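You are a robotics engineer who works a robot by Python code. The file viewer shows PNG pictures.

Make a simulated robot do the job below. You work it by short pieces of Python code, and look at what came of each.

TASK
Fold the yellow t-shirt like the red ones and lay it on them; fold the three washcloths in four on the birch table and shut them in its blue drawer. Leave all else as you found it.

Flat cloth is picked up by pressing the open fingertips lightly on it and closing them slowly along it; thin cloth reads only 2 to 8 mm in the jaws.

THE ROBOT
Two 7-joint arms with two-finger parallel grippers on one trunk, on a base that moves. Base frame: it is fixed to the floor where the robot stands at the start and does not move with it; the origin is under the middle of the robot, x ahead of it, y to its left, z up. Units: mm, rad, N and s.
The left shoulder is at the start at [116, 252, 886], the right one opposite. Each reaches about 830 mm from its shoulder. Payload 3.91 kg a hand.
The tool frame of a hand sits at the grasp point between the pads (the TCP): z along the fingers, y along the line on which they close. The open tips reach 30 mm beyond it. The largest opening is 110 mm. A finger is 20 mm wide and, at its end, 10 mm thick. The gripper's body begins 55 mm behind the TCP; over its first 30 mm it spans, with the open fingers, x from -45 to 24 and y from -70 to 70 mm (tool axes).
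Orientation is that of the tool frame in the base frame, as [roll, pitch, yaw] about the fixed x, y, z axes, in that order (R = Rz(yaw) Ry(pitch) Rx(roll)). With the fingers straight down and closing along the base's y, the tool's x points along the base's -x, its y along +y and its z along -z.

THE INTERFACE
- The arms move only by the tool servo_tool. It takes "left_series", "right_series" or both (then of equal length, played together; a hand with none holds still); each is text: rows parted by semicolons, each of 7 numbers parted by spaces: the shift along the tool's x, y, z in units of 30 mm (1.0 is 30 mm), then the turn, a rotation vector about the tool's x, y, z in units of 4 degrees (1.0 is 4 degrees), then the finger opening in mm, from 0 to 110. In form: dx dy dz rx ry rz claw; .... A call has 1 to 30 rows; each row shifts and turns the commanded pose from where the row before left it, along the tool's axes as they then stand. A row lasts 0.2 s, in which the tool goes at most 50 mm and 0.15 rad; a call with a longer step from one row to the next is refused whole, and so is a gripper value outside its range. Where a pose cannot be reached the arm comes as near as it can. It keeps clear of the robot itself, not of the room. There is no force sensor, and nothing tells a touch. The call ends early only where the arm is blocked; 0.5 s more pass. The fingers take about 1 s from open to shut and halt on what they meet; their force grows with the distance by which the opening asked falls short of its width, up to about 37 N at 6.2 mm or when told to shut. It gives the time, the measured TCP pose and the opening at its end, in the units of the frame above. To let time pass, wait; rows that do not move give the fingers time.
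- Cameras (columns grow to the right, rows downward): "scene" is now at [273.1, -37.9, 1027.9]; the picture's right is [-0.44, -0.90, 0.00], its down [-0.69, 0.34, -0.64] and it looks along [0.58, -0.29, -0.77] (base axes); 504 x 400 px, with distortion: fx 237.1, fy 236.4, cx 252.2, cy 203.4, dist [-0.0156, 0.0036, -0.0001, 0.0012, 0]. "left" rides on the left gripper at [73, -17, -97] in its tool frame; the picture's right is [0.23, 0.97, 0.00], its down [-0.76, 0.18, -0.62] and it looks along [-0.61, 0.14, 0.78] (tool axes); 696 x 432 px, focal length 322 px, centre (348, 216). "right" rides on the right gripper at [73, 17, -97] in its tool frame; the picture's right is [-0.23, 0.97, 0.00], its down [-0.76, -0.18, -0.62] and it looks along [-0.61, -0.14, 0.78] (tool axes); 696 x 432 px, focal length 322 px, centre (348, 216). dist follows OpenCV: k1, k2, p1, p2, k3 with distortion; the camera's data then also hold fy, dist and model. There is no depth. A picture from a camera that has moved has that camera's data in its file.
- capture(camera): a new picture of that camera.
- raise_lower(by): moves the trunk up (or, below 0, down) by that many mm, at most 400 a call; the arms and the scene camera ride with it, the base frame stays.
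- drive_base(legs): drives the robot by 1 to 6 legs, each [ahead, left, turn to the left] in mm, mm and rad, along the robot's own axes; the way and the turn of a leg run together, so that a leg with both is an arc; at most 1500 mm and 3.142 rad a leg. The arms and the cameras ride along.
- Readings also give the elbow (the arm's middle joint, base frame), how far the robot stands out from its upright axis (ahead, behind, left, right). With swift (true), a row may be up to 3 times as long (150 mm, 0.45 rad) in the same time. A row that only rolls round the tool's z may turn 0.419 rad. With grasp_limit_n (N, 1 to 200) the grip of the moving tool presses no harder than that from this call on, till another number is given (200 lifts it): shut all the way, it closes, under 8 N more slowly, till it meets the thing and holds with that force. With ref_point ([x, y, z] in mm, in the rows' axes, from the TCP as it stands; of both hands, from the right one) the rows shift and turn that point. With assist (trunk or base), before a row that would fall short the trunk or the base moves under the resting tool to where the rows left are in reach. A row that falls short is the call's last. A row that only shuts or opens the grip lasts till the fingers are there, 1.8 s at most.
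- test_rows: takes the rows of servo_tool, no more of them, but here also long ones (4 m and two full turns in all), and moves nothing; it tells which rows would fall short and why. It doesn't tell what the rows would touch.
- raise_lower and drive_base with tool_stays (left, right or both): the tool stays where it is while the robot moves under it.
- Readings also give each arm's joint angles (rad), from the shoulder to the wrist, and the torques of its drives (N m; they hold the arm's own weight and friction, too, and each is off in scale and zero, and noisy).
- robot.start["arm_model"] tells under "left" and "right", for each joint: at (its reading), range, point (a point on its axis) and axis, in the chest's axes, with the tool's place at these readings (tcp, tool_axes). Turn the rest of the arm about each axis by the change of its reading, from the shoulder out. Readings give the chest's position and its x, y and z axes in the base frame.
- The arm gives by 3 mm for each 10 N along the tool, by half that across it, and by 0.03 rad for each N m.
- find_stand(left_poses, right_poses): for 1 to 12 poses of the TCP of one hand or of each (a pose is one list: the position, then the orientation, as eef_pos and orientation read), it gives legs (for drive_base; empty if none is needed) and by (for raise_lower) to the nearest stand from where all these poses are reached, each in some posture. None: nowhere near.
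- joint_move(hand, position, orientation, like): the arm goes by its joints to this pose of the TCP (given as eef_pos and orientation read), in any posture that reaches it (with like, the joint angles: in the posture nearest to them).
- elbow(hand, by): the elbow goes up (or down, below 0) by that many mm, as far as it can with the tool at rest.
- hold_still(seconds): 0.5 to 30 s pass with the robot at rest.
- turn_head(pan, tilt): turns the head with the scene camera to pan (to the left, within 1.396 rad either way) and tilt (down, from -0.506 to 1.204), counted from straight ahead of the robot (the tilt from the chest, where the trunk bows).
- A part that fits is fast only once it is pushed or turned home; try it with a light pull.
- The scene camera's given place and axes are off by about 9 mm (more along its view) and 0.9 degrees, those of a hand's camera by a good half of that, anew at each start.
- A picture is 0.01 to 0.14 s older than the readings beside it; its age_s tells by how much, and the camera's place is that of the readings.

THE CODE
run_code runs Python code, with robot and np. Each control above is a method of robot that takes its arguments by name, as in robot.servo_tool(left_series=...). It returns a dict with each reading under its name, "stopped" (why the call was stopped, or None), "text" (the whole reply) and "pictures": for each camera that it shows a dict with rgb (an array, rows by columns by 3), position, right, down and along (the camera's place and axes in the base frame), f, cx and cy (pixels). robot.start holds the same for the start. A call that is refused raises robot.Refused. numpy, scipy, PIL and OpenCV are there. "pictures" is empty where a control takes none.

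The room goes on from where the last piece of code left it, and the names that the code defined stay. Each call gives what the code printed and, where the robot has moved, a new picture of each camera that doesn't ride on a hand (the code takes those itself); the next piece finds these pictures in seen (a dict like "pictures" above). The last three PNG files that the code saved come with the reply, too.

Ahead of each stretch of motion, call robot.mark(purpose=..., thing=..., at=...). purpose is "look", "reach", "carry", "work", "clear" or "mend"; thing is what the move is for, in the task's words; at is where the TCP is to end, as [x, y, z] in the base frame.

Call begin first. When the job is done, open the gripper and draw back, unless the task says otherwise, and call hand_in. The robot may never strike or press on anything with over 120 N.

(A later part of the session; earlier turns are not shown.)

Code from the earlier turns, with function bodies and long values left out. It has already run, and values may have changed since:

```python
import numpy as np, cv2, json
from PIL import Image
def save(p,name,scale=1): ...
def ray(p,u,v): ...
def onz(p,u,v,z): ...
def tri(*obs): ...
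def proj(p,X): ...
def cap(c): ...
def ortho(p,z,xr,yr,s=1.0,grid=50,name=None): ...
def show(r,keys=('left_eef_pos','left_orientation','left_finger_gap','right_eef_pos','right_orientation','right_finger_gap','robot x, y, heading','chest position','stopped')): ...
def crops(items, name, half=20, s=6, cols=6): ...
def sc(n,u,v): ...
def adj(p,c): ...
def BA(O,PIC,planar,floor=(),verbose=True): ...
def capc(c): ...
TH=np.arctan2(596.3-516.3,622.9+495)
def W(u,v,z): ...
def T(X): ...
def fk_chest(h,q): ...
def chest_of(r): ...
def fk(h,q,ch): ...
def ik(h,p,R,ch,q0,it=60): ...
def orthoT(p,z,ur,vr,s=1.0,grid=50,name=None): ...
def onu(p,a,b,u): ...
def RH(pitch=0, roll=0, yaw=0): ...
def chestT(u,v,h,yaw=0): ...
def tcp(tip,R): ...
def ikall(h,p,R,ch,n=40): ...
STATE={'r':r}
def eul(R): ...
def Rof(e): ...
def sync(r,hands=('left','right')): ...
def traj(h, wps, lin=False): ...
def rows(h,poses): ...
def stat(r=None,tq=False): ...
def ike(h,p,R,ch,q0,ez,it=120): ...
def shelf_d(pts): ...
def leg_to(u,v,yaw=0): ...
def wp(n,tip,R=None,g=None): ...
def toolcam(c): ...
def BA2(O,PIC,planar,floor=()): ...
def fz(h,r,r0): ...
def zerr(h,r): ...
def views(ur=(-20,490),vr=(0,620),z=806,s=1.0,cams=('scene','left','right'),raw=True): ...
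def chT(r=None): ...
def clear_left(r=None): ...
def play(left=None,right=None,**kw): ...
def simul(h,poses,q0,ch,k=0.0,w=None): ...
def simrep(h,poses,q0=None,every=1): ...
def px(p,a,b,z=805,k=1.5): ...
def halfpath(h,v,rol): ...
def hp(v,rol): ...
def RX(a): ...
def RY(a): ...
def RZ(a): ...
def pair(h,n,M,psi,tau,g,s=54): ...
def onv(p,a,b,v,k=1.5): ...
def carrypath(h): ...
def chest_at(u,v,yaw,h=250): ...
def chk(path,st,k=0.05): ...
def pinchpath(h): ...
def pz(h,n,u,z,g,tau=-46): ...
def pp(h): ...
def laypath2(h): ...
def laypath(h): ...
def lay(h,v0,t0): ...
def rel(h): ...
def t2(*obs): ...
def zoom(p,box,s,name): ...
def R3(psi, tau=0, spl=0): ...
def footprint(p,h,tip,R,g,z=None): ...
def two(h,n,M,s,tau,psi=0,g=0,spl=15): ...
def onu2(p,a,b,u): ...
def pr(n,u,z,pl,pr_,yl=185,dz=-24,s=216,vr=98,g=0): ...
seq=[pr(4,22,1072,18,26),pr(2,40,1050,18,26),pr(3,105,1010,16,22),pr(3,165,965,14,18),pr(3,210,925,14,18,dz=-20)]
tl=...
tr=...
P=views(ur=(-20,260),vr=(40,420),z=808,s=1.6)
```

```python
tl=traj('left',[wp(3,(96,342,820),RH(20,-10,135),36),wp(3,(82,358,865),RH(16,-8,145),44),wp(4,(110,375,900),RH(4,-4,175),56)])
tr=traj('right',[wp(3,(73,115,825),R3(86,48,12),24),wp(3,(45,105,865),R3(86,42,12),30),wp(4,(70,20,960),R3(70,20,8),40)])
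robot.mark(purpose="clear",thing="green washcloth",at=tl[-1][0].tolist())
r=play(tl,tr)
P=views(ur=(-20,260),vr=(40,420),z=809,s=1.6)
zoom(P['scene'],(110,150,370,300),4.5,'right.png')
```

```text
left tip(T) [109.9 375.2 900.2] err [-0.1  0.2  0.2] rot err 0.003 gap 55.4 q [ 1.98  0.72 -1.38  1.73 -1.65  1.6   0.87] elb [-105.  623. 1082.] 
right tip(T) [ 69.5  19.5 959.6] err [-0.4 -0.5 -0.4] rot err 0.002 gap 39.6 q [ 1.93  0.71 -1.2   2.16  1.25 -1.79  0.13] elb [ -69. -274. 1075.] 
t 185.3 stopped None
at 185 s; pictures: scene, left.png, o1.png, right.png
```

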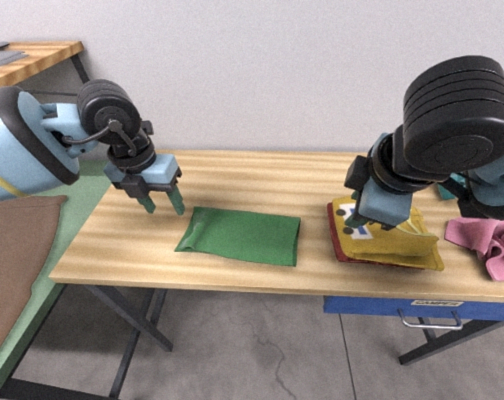

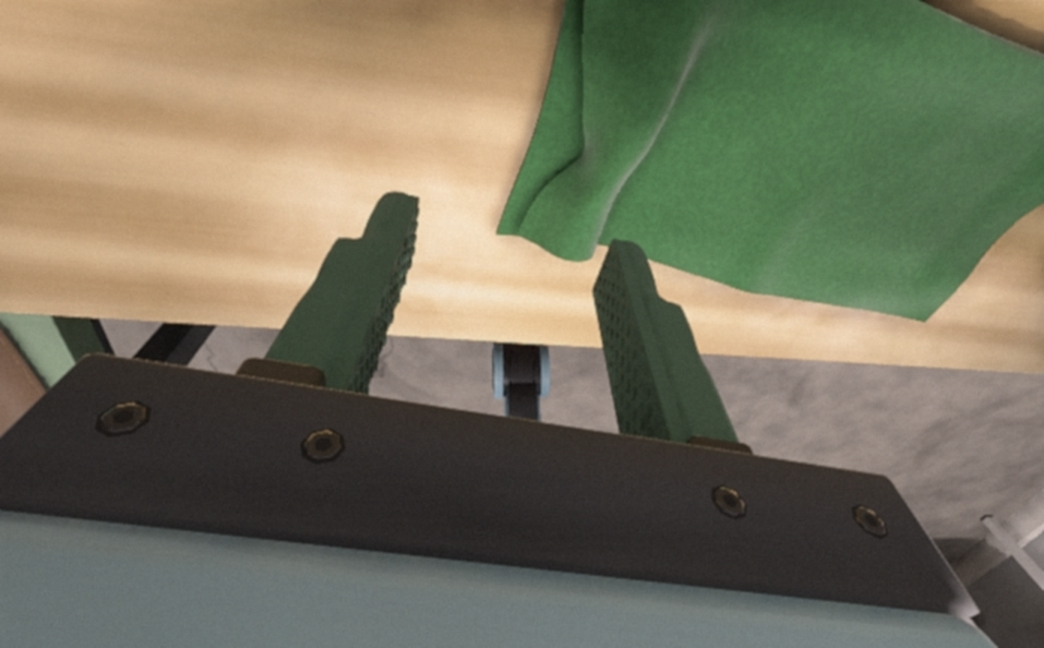

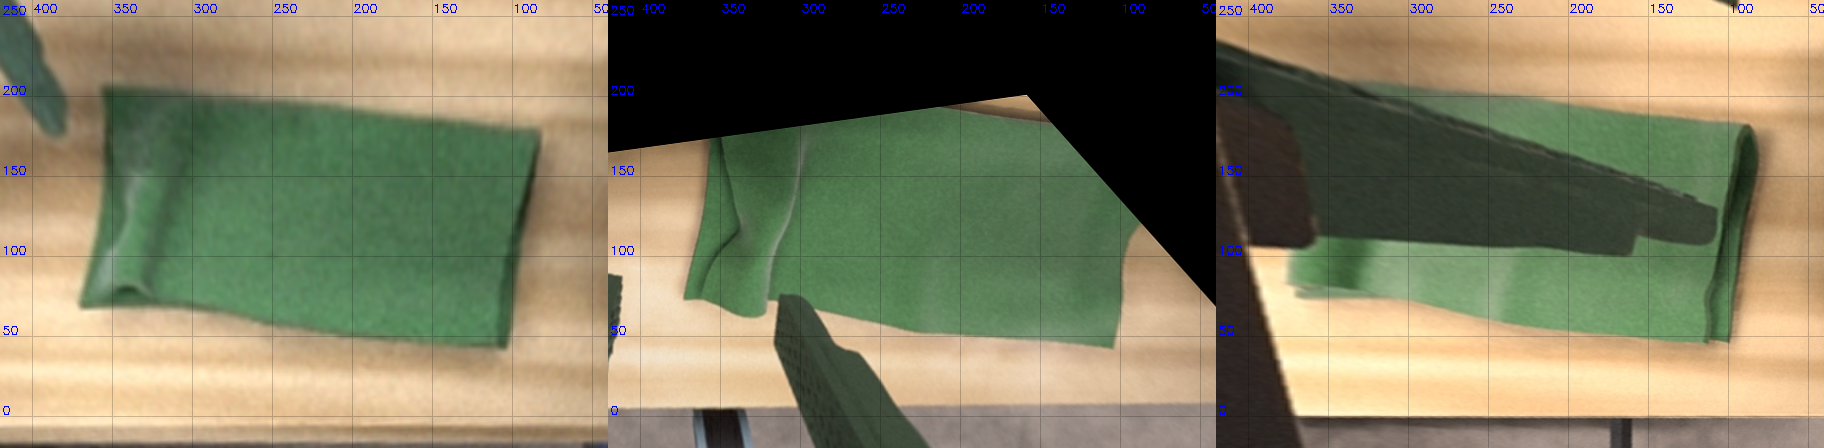

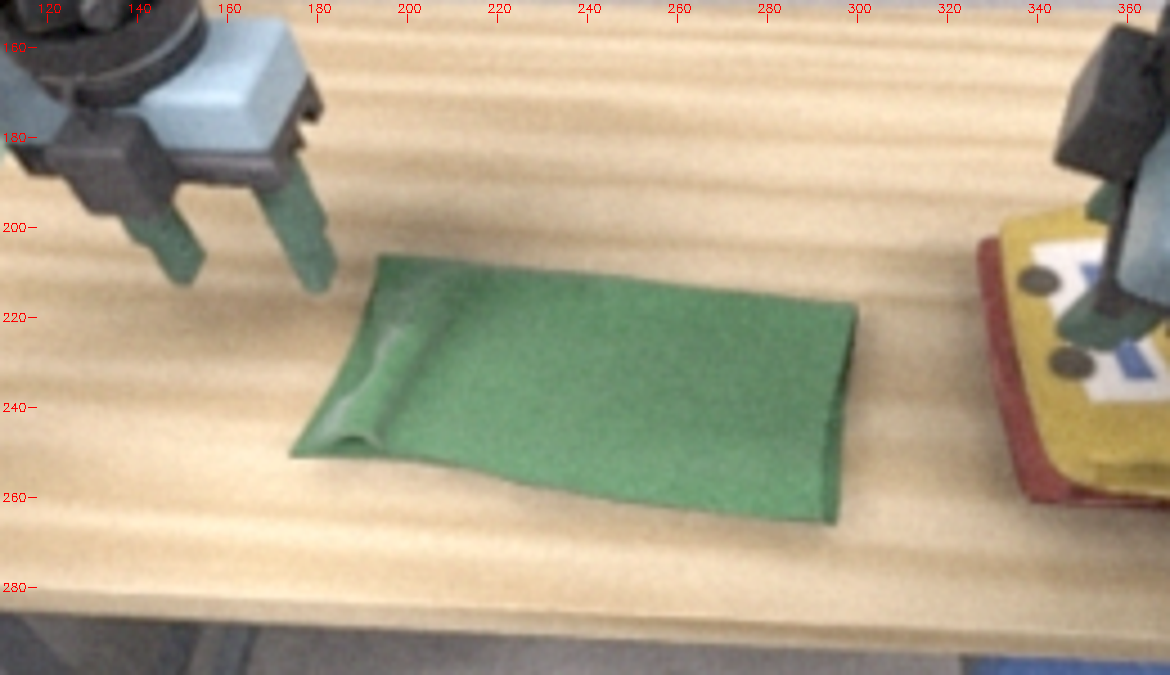

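```python
Rg=RH(0,-5,174)
tl=traj('left',[wp(3,(135,342,835),Rg,42),wp(3,(136.5,339.5,805),Rg,42)])
robot.mark(purpose="reach",thing="green washcloth",at=tl[-1][0].tolist())
r=play(left=tl)
save(capc('left'),'left.png',1.5)
```

```text
left tip(T) [135.8 338.8 809.7] err [-0.6 -0.6  4.7] rot err 0.004 gap 41.6 q [ 1.86  0.56 -1.46  1.49 -1.7   1.48  0.78] elb [ -81.  577. 1042.] 
right tip(T) [ 68.6  19.7 959.6] err [-1.4 -0.4 -0.4] rot err 0.002 gap 39.6 q [ 1.93  0.71 -1.2   2.16  1.25 -1.79  0.13] elb [ -69. -274. 1075.] 
t 186.9 stopped None
at 187 s; pictures: scene, left.png
```

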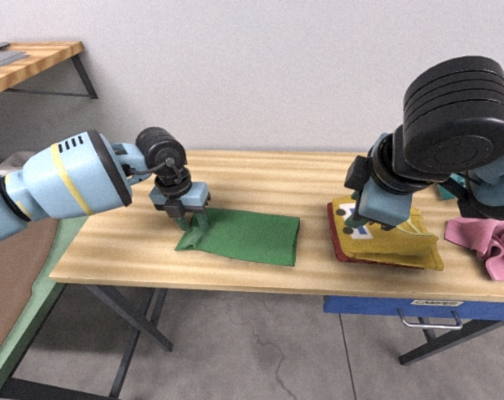

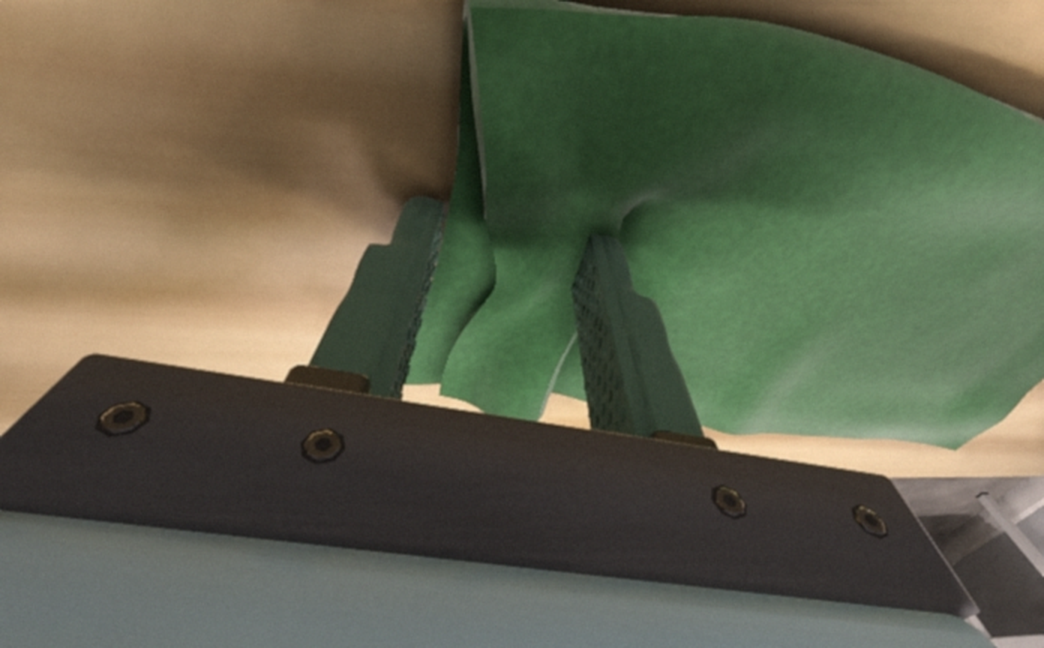

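```python
tl=traj('left',[wp(1,(136.5,339.5,806.5),RH(0,-8,174),42),wp(4,(137,335,806.5),RH(0,-12,174),21),wp(4,(137.5,331,807),RH(0,-17,174),0),wp(1,(137.5,331,807),RH(0,-17,174),0)],lin=True)
r=play(left=tl)
save(capc('left'),'left.png',1.5);zoom(capc('scene'),(110,150,370,300),4.5,'c1.png')
```

```text
left tip(T) [137.2 331.7 810.7] err [-0.4  0.6  3.7] rot err 0.006 gap 8.6 q [ 1.79  0.62 -1.38  1.49 -1.6   1.36  0.68] elb [ -97.  596. 1027.] 
right tip(T) [ 69.1  19.9 959.6] err [-0.9 -0.2 -0.4] rot err 0.002 gap 39.6 q [ 1.93  0.71 -1.2   2.16  1.25 -1.79  0.13] elb [ -69. -274. 1075.] 
t 189.0 stopped None
at 189 s; pictures: scene, left.png, c1.png
```

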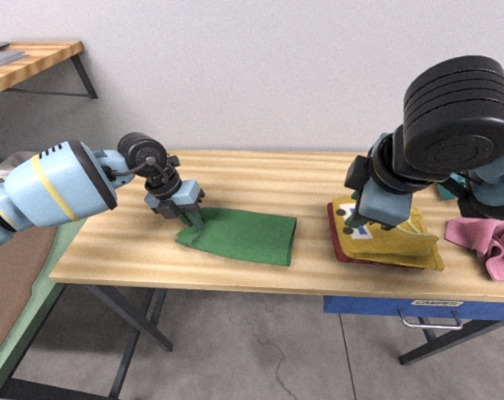

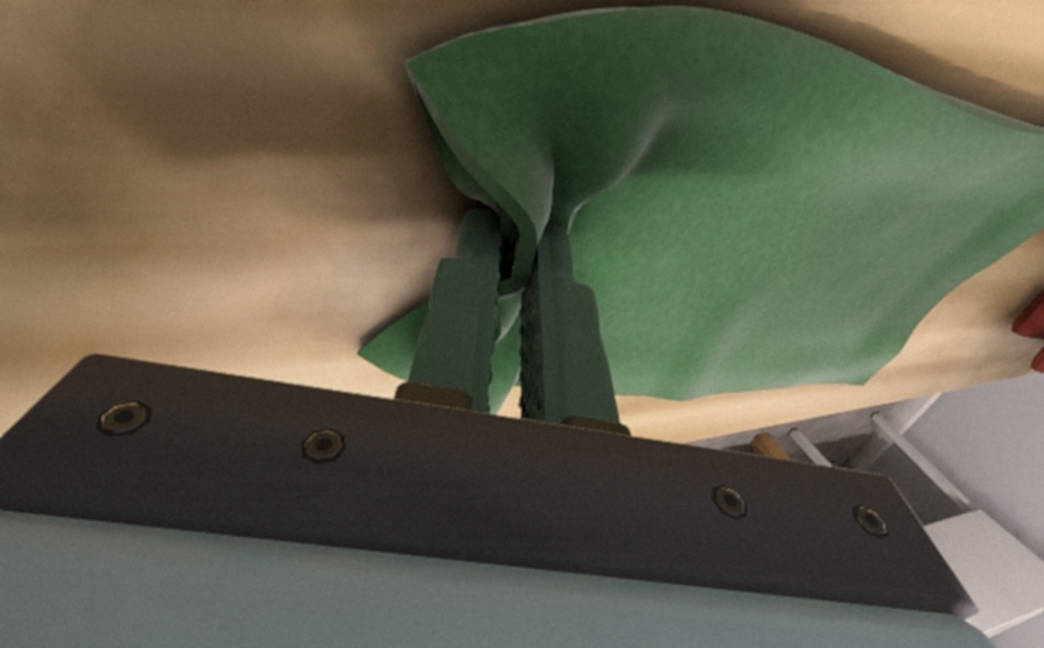

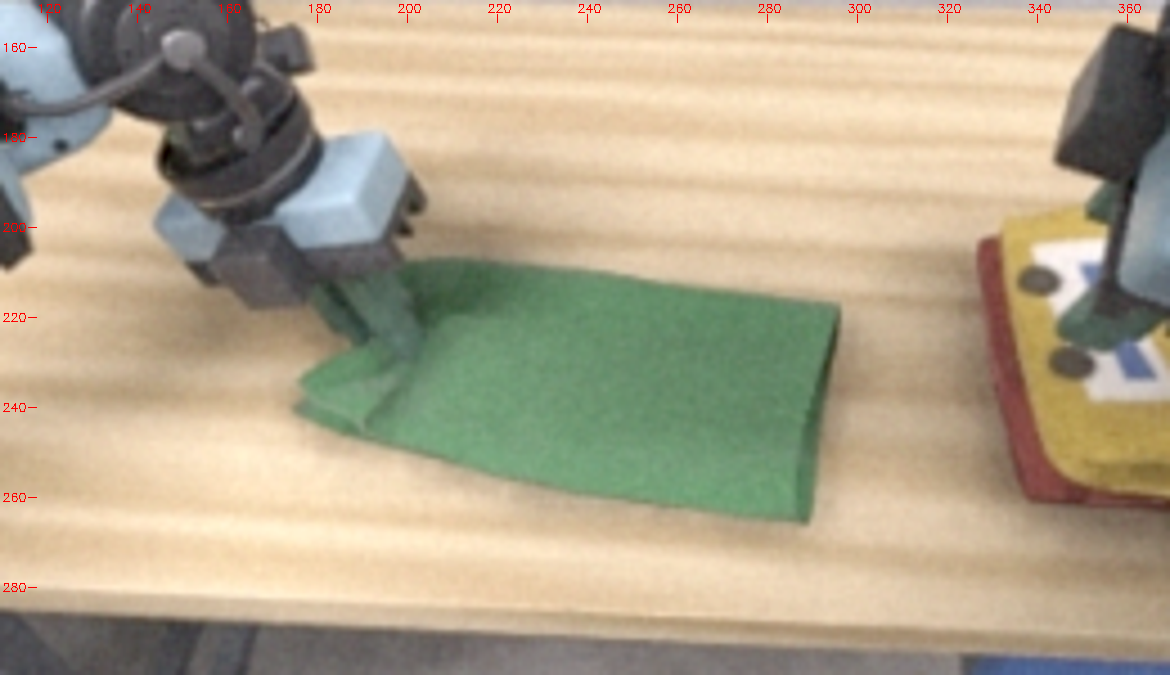

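```python
for rl,pt in((45,22),(35,18),(28,12)):
    tl=traj('left',[wp(3,(133,296,865),RH(pt*.2,-8,174),0),wp(4,(126,232,900),RH(pt*.5,rl*.3,174),0),wp(4,(119,172,868),RH(pt*.85,rl*.8,174),0),wp(3,(116,145,826),RH(pt,rl,174),0),wp(2,(116,140,830),RH(pt,rl,174),26),wp(3,(112,92,832),RH(pt,rl*.3,174),26)])
    simrep('left',tl)
    tr=traj('right',[wp(8,(60,-130,980),R3(30,10,5),40),wp(11,(60,-130,980),R3(30,10,5),40)])
    play(tl,tr,test=True)
```

```text
shelf [202, 203, 210, 221, 234, 246, 262, 284, 311, 341, 368, 393, 419, 433, 436, 439, 430, 403, 366]
left end q [ 1.99 -0.18 -1.7   1.29 -2.04  1.61  1.3 ] elb [ -42.  342. 1073.] min elbow z 1038 max err 0.0 min margin [0.86 0.   0.63 0.92 0.82 0.11 1.7 ]
left hand would fall short: row 14, 15 (row 14: the arm would meet the robot's body; short by 14.0 mm and 0.035 rad; the last pose is in reach with the trunk moved by 100.0 mm; with assist the robot looks for a place from which the rows are in reach)
shelf [202, 203, 210, 221, 233, 244, 258, 276, 298, 322, 345, 367, 388, 401, 403, 406, 401, 383, 360]
left end q [ 1.98 -0.15 -1.66  1.27 -1.99  1.59  1.27] elb [ -41.  349. 1070.] min elbow z 1039 max err 0.0 min margin [0.87 0.1  0.73 0.94 0.87 0.17 1.73]
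every row is in reach
shelf [202, 203, 209, 220, 232, 244, 257, 273, 293, 314, 333, 353, 372, 384, 386, 389, 387, 375, 360]
left end q [ 1.97 -0.15 -1.62  1.2  -1.9   1.59  1.2 ] elb [ -41.  349. 1068.] min elbow z 1039 max err 0.0 min margin [0.89 0.15 0.81 0.96 0.95 0.21 1.8 ]
every row is in reach
at 189 s; pictures: scene
```

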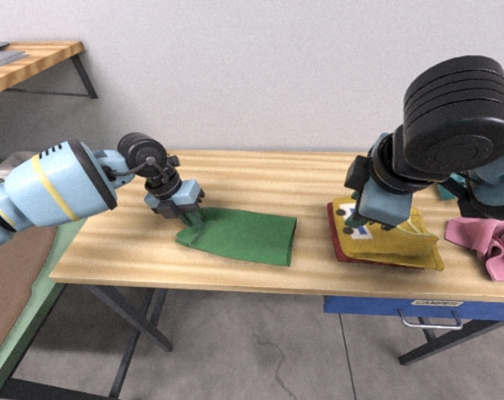

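```python
stat()
import inspect
P=views((-60,500),(-520,640),803,1.0,('scene',))
```

```text
left tip(T) [137.2 331.7 810.7] err [-0.4  0.6  3.7] rot err 0.006 gap 8.6 q [ 1.79  0.62 -1.38  1.49 -1.6   1.36  0.68] elb [ -97.  596. 1027.] 
right tip(T) [ 69.1  19.9 959.6] err [-0.9 -0.2 -0.4] rot err 0.002 gap 39.6 q [ 1.93  0.71 -1.2   2.16  1.25 -1.79  0.13] elb [ -69. -274. 1075.] 
t 189.0 stopped None
at 189 s; pictures: o1.png
```

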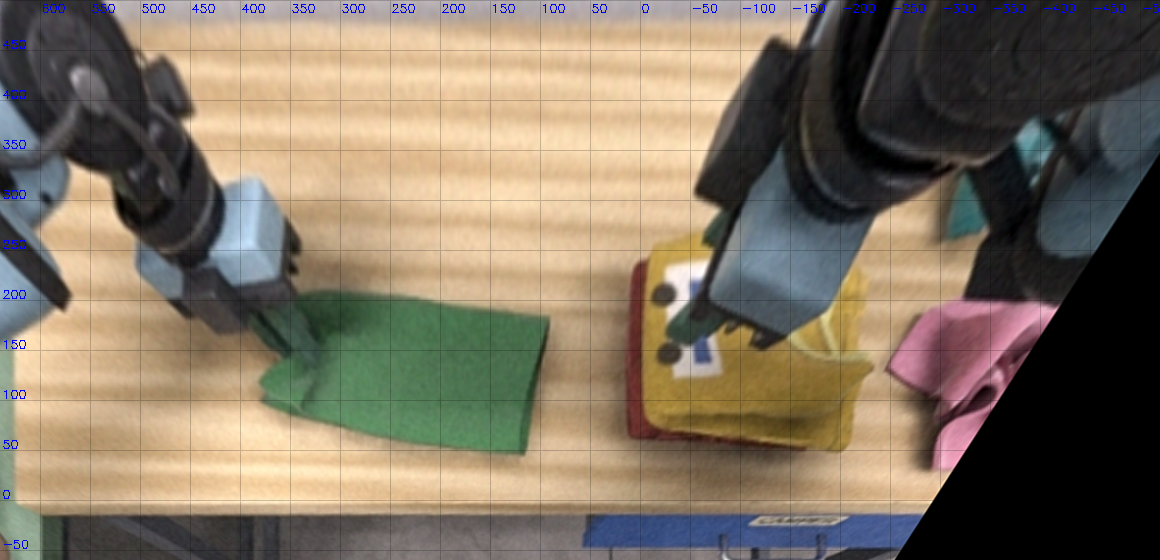

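```python
rl,pt=35,18
tl=traj('left',[wp(3,(133,296,865),RH(pt*.2,-8,174),0),wp(4,(126,232,900),RH(pt*.5,rl*.3,174),0),wp(4,(119,172,868),RH(pt*.85,rl*.8,174),0),wp(3,(116,145,826),RH(pt,rl,174),0)])
tr=traj('right',[wp(8,(60,-130,980),R3(30,10,5),40)])
robot.mark(purpose='work',thing='green washcloth',at=[float(x) for x in tl[-1][0]])
play(tl,tr)
P=views((-20,300),(0,420),806,1.6,('scene','left'))
save(P['scene'],'scene.png',2)
```

```text
left tip(T) [116.  145.4 826.6] err [0.  0.3 0.5] rot err 0.005 gap 7.3 q [ 1.98 -0.28 -1.8   1.08 -2.03  1.85  1.11] elb [ -52.  308. 1066.] 
right tip(T) [  59.7 -129.6  979.9] err [-0.3  0.5 -0.1] rot err 0.003 gap 39.6 q [ 2.05  1.04 -1.24  2.06  1.5  -1.86  0.49] elb [-140. -352. 1109.] 
t 192.7 stopped None
at 193 s; pictures: scene, left.png, o1.png, scene.png
```

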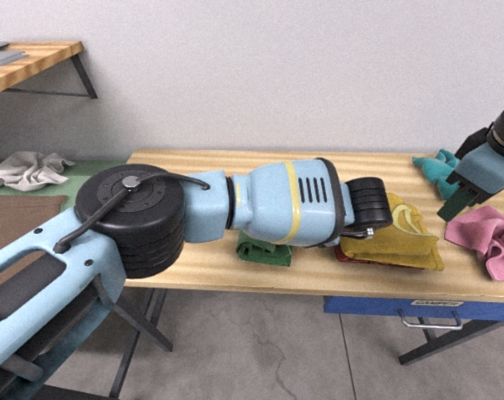

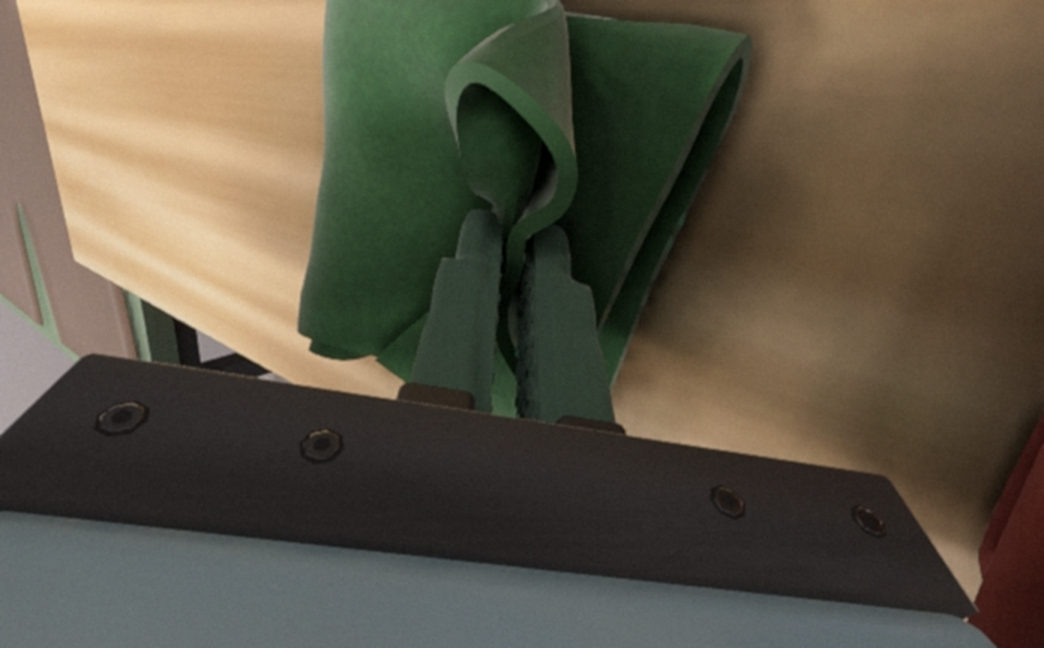

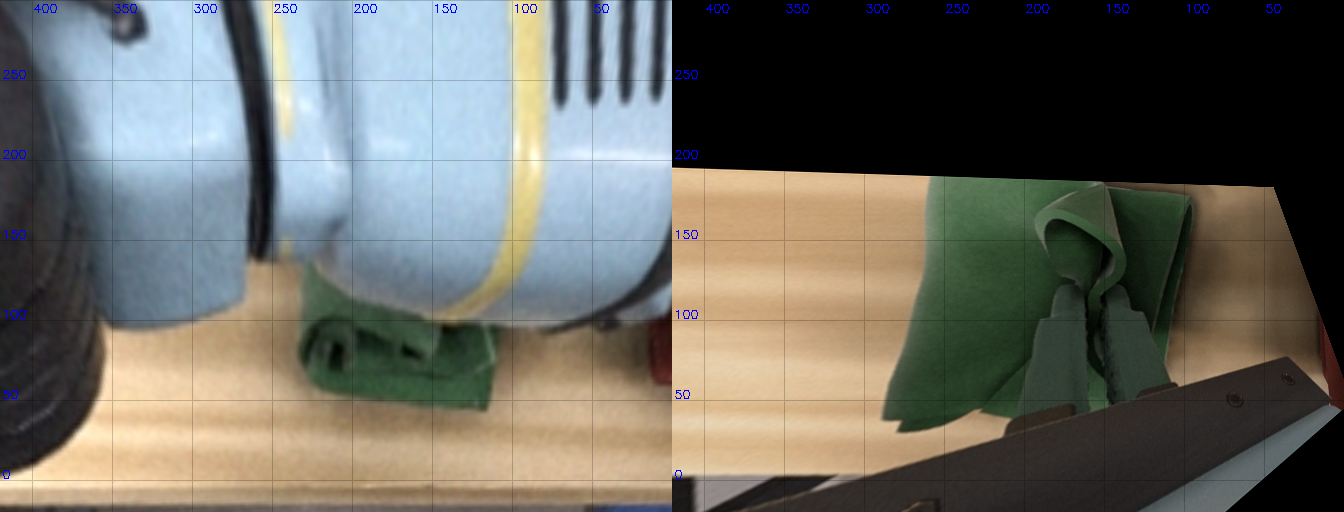

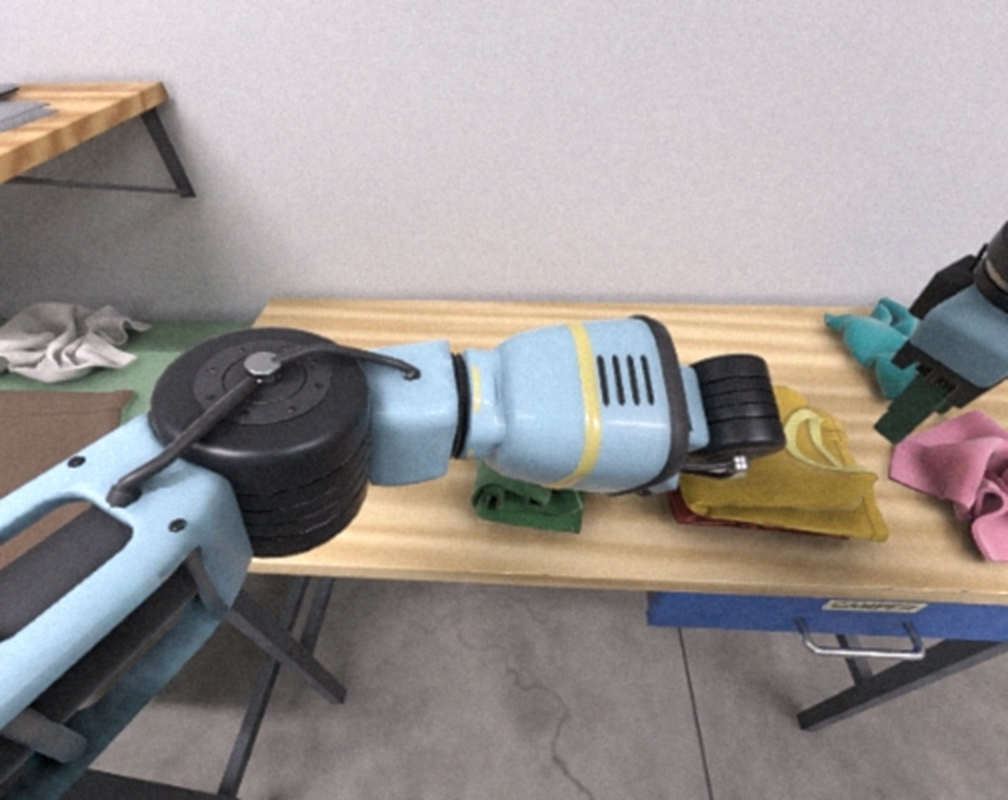

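```python
pr=capc('right');save(pr,'right.png',1.5)
zoom(P['scene'],(215,215,315,285),9,'z.png')
```

```text
at 193 s; pictures: right.png, z.png
```

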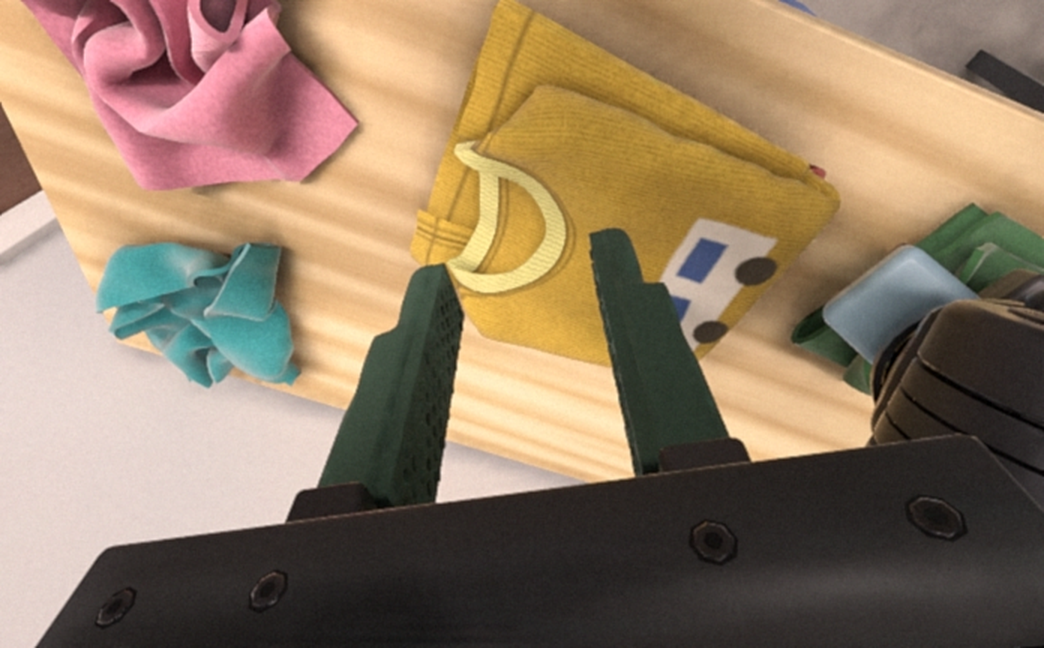

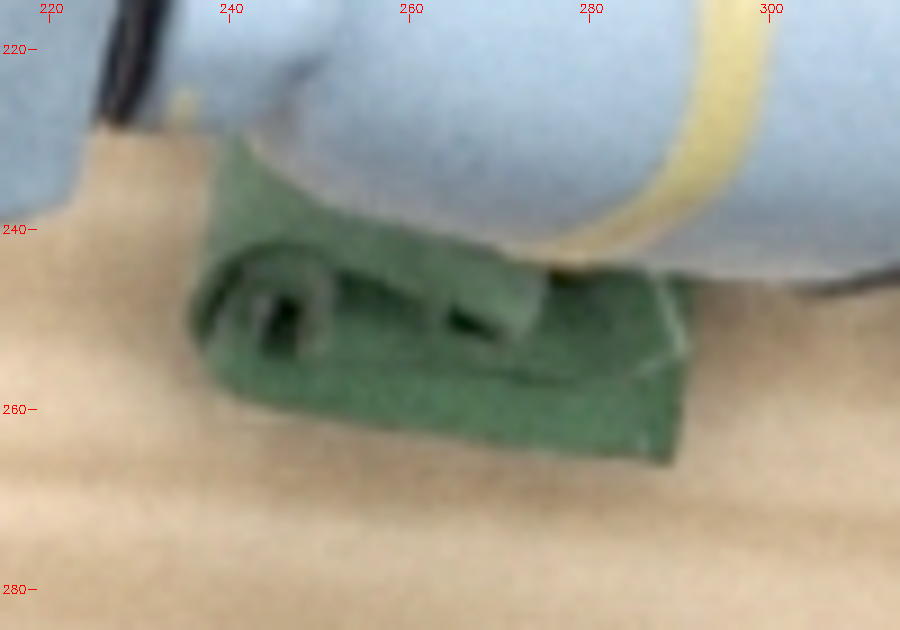

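```python
tl=traj('left',[wp(2,(116,141,829),RH(pt,rl,174),26), wp(3,(112,92,831),RH(pt,rl*.5,174),26), wp(4,(120,110,930),RH(10,0,170),30)])
robot.mark(purpose='clear',thing='green washcloth',at=[float(x) for x in tl[-1][0]])
play(tl)
P=views((-20,300),(0,420),812,1.6,('scene','left'))
save(capc('right'),'right.png',1.5)
```

```text
left tip(T) [120.1 110.1 929.6] err [ 0.3 -0.  -0.3] rot err 0.008 gap 30.1 q [ 1.98 -0.04 -1.3   1.31 -1.92  1.76  1.06] elb [ -34.  386. 1079.] 
right tip(T) [  59.9 -130.1  979.5] err [-0.1 -0.  -0.5] rot err 0.003 gap 39.6 q [ 2.05  1.04 -1.24  2.06  1.5  -1.86  0.49] elb [-141. -353. 1110.] 
t 195.8 stopped None
at 196 s; pictures: scene, left.png, o1.png, right.png
```

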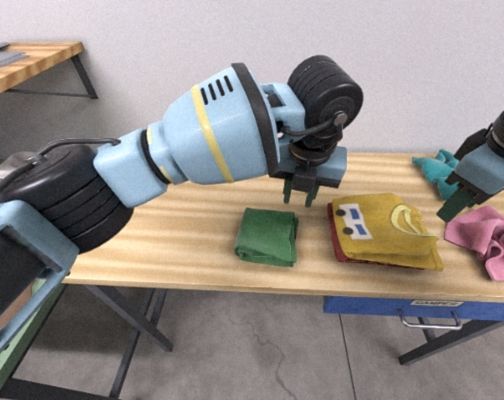

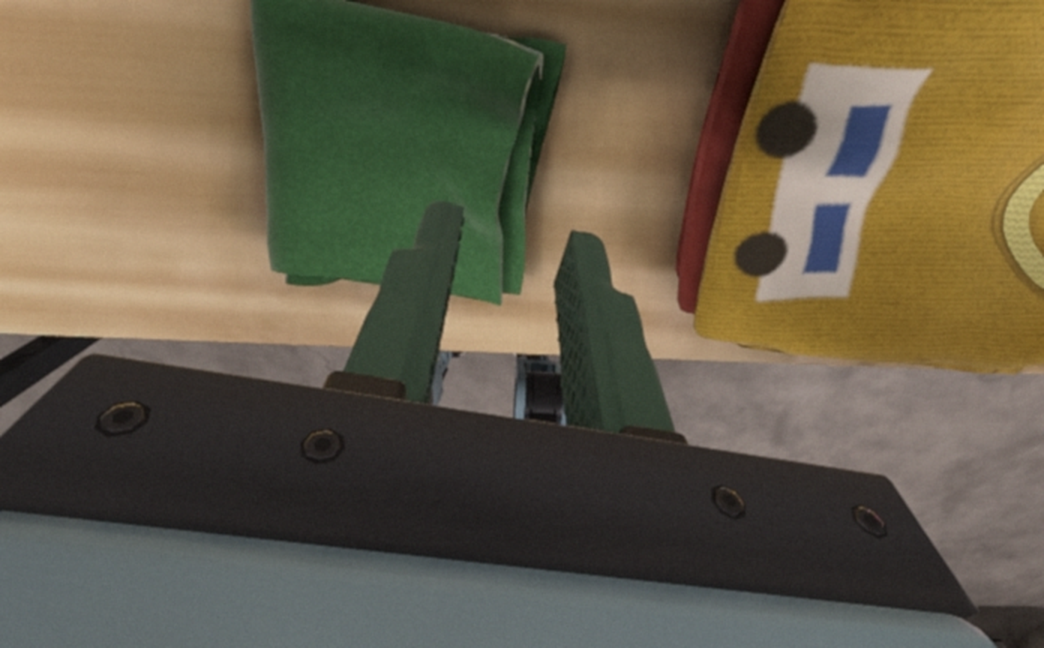

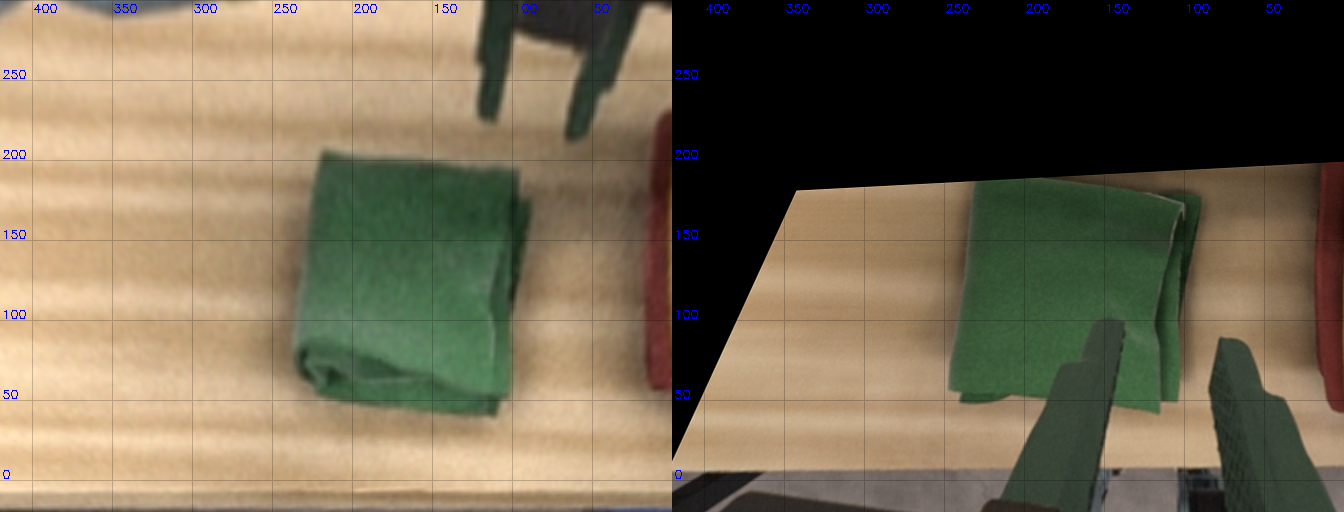

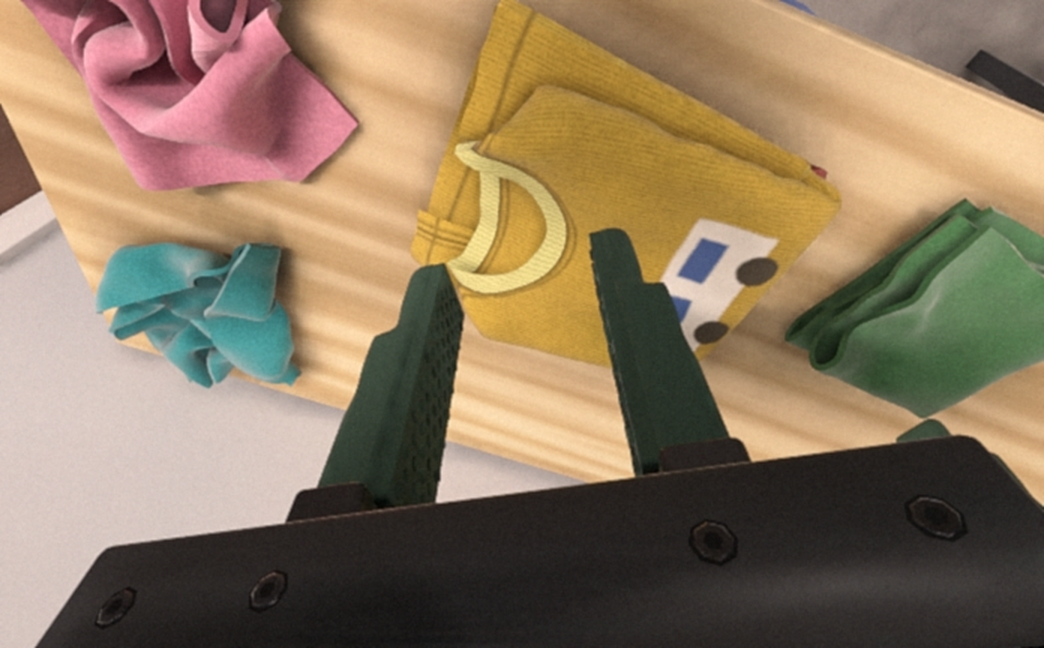

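```python
Image.fromarray(robot.start['pictures']['scene']['rgb']).resize((1008,800),Image.LANCZOS).save('start.png')
pr=capc('right');PR_far=pr
Image.fromarray(orthoT(pr,812,(0,500),(-520,-180),2.0)).save('o2.png')
zoom(pr,(0,0,280,280),3.5,'z.png')
r=STATE['r'];print({k:v for k,v in r.items() if k not in('pictures','text')})
print(T(np.array([0,0,0.])))
```

```text
{'stopped': None, 'clock': 195.8, 'left_eef_pos': [667.8, 117.9, 959.2], 'left_orientation': [-3.106, -0.166, -0.108], 'left_finger_gap': 30.1, 'left_joint angles': [1.976, -0.042, -1.299, 1.306, -1.918, 1.759, 1.058], 'left_joint torques': [24.8, -1.92, 8.11, 0.18, -0.16, 0.05, 0.0], 'left_elbow': [499.1, 382.9, 1078.9], 'right_eef_pos': [624.9, -122.6, 1008.9], 'right_orientation': [-2.967, 0.084, -2.533], 'right_finger_gap': 39.6, 'right_joint angles': [2.047, 1.038, -1.243, 2.063, 1.497, -1.855, 0.492], 'right_joint torques': [13.66, 0.52, 7.04, -0.02, -0.02, 0.02, -0.11], 'right_elbow': [445.9, -361.9, 1109.9], "left joints allow a turn about the tool's z of": [4.014, -2.094], 'trunk travel left (down, up)': [-370.0, 144.0], 'robot x, y, heading': [128.7, 134.0, 0.112], 'stands out': [620.0, 300.0, 310.0, 600.0], 'chest position': [176.8, 135.9, 1116.4], 'chest axes': [[0.8668, 0.0984, -0.4889], [-0.1127, 0.9936, 0.0001], [0.4858, 0.055, 0.8723]], 'head pan, tilt': [0.002, 0.799]}
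[-559.46924485   40.03715859    0.        ]
at 196 s; pictures: start.png, o2.png, z.png
```

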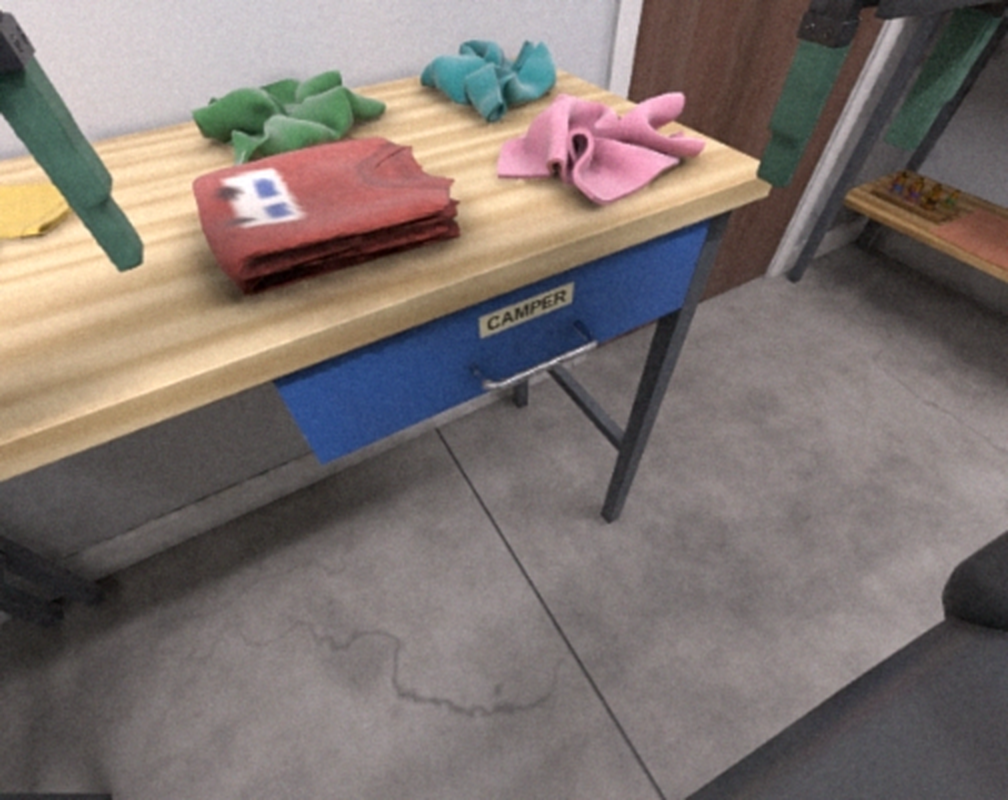

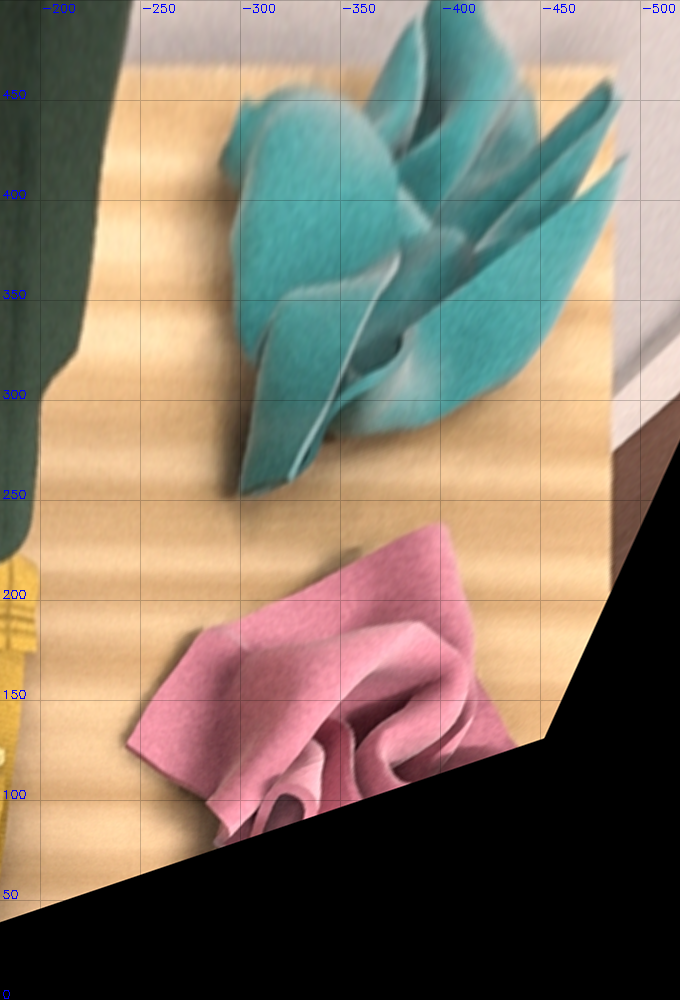

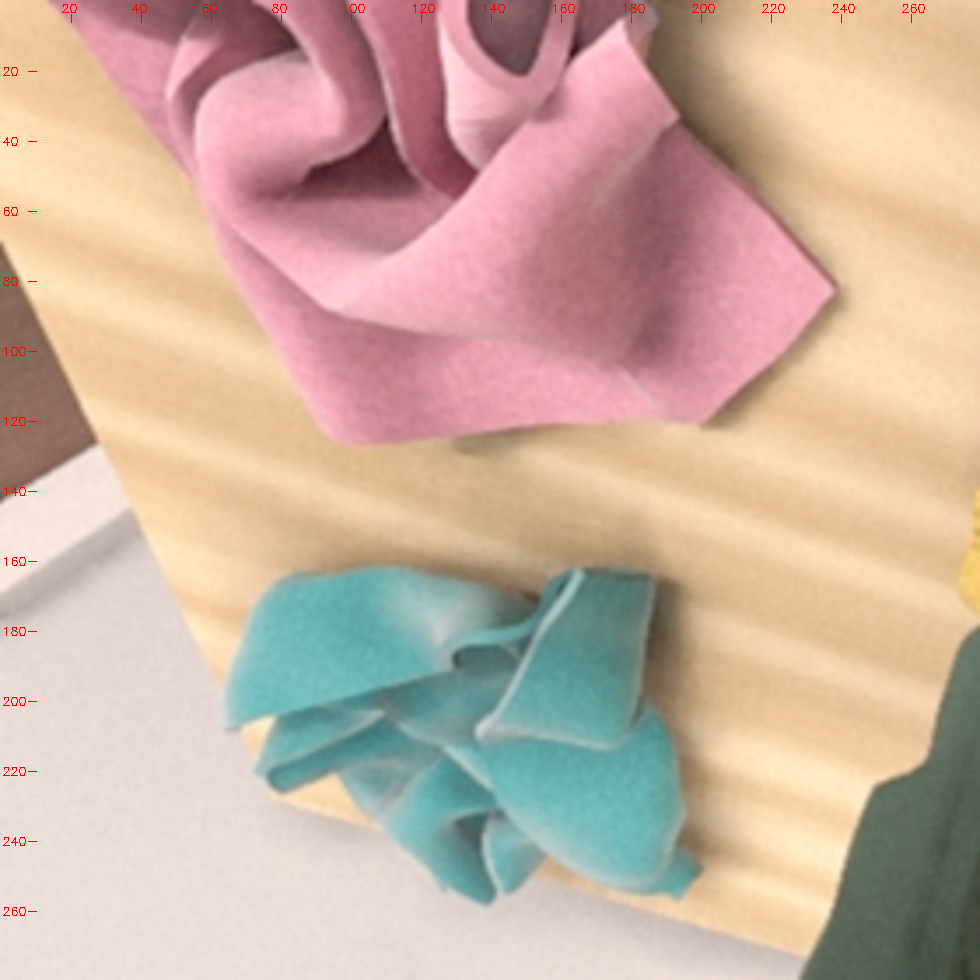

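```python
leg=leg_to(-415,-330,0);print(leg)
robot.mark(purpose='reach',thing='pink washcloth',at=[float(x) for x in W(140,-300,950)])
r=robot.drive_base(legs=[leg]);sync(r);stat()
x,y,hd=r['robot x, y, heading'];print(T(np.array([x,y,0])),hd-TH)
P=views((-20,500),(-520,-160),812,1.3,('scene','left','right'))
```

```text
[-3.4967067375422918, -494.5734014139492, -0.040559037446822585]
left tip(T) [ 125.4 -406.   929.5] err [0. 0. 0.] rot err 0.0 gap 30.1 q [ 1.98 -0.04 -1.3   1.31 -1.92  1.76  1.06] elb [ -18. -123. 1080.] 
right tip(T) [  56.2 -644.3  979.3] err [0. 0. 0.] rot err 0.0 gap 39.6 q [ 2.05  1.04 -1.24  2.06  1.5  -1.86  0.49] elb [-154. -857. 1110.] 
t 200.6 stopped None
[-415.90669404 -335.46821288    0.        ] 0.002559037446822579
at 201 s; pictures: scene, left.png, right.png, o1.png
```

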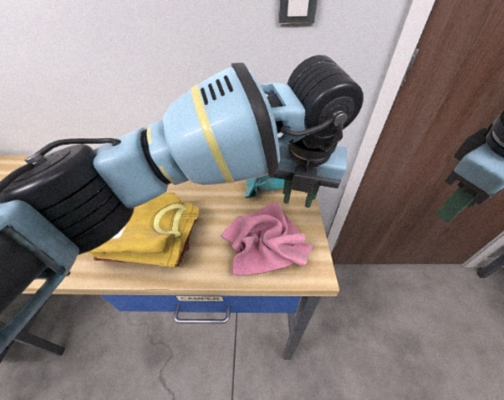

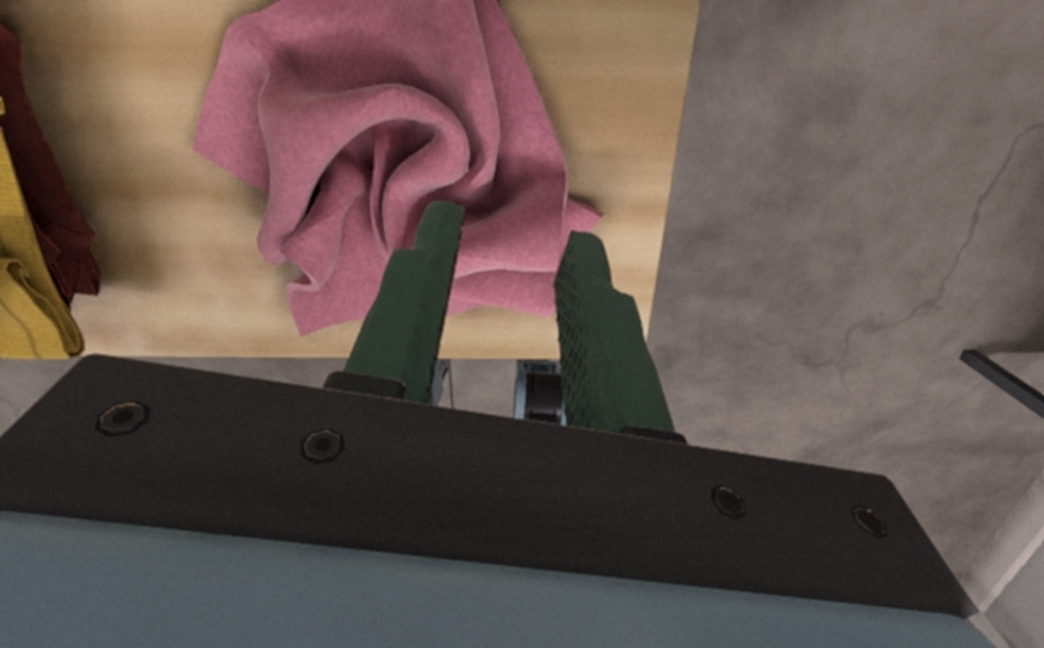

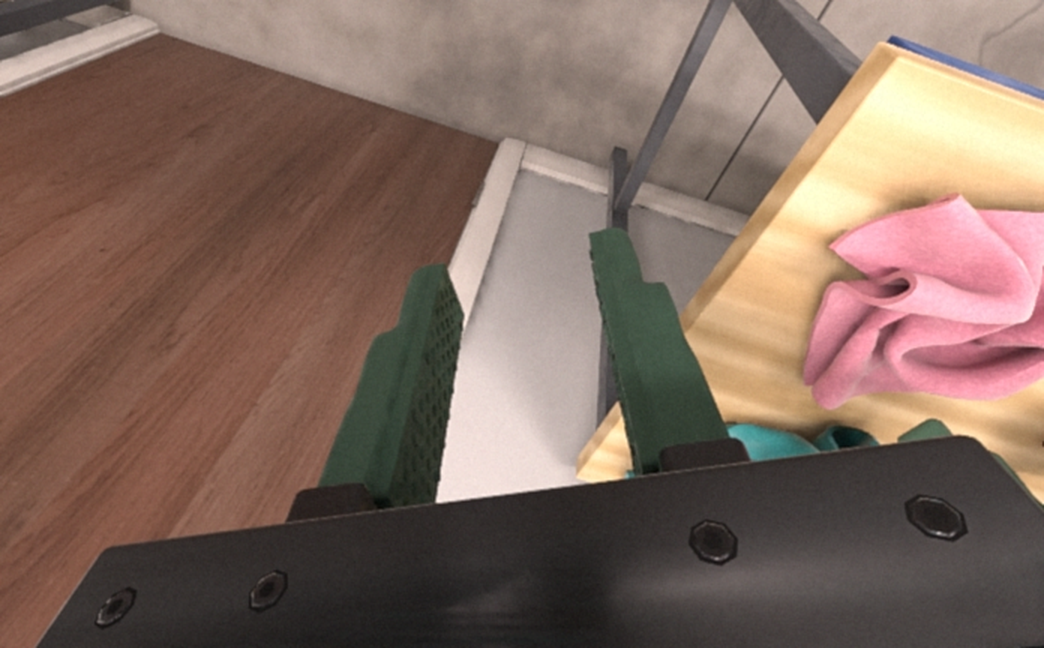

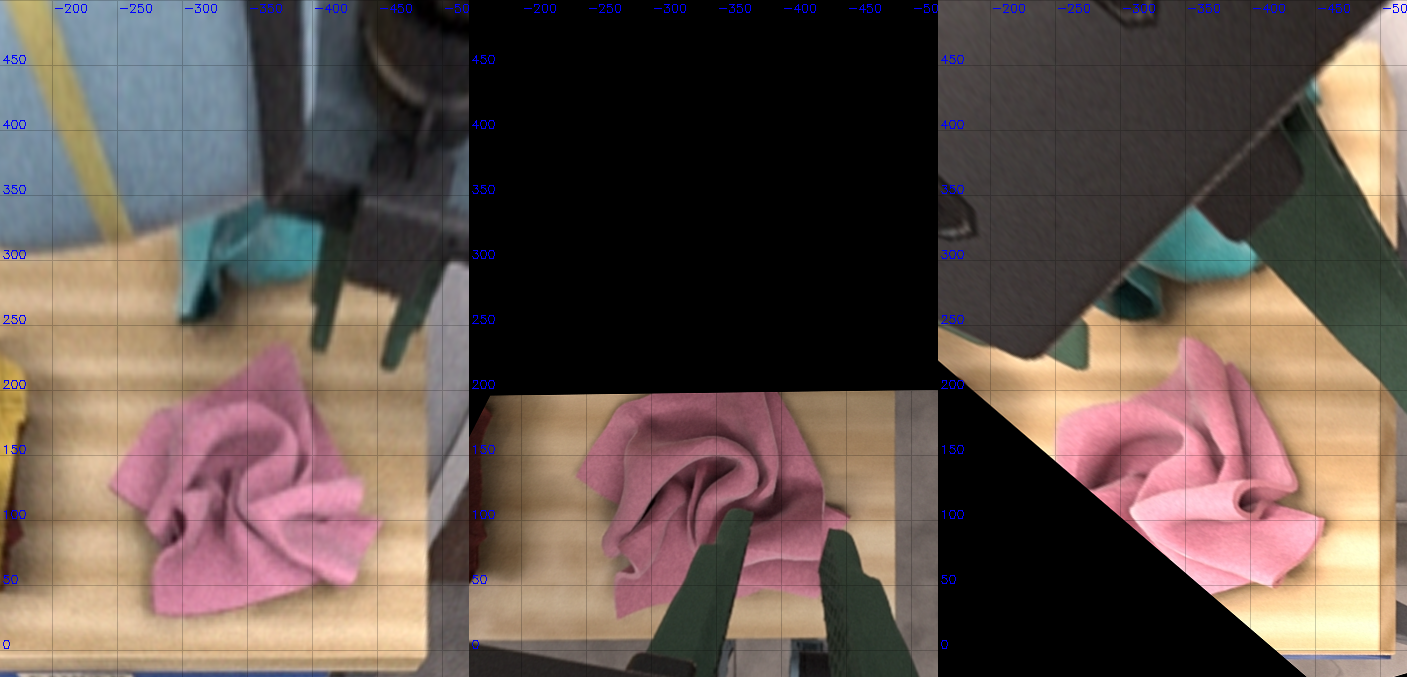

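```python
PP=P
zoom(P['scene'],(210,190,330,290),8,'z1.png')
zoom(P['left'],(110,0,420,240),3.3,'z2.png')
zoom(P['right'],(516,110,696,290),5,'z3.png')
```

```text
at 201 s; pictures: z1.png, z2.png, z3.png
```

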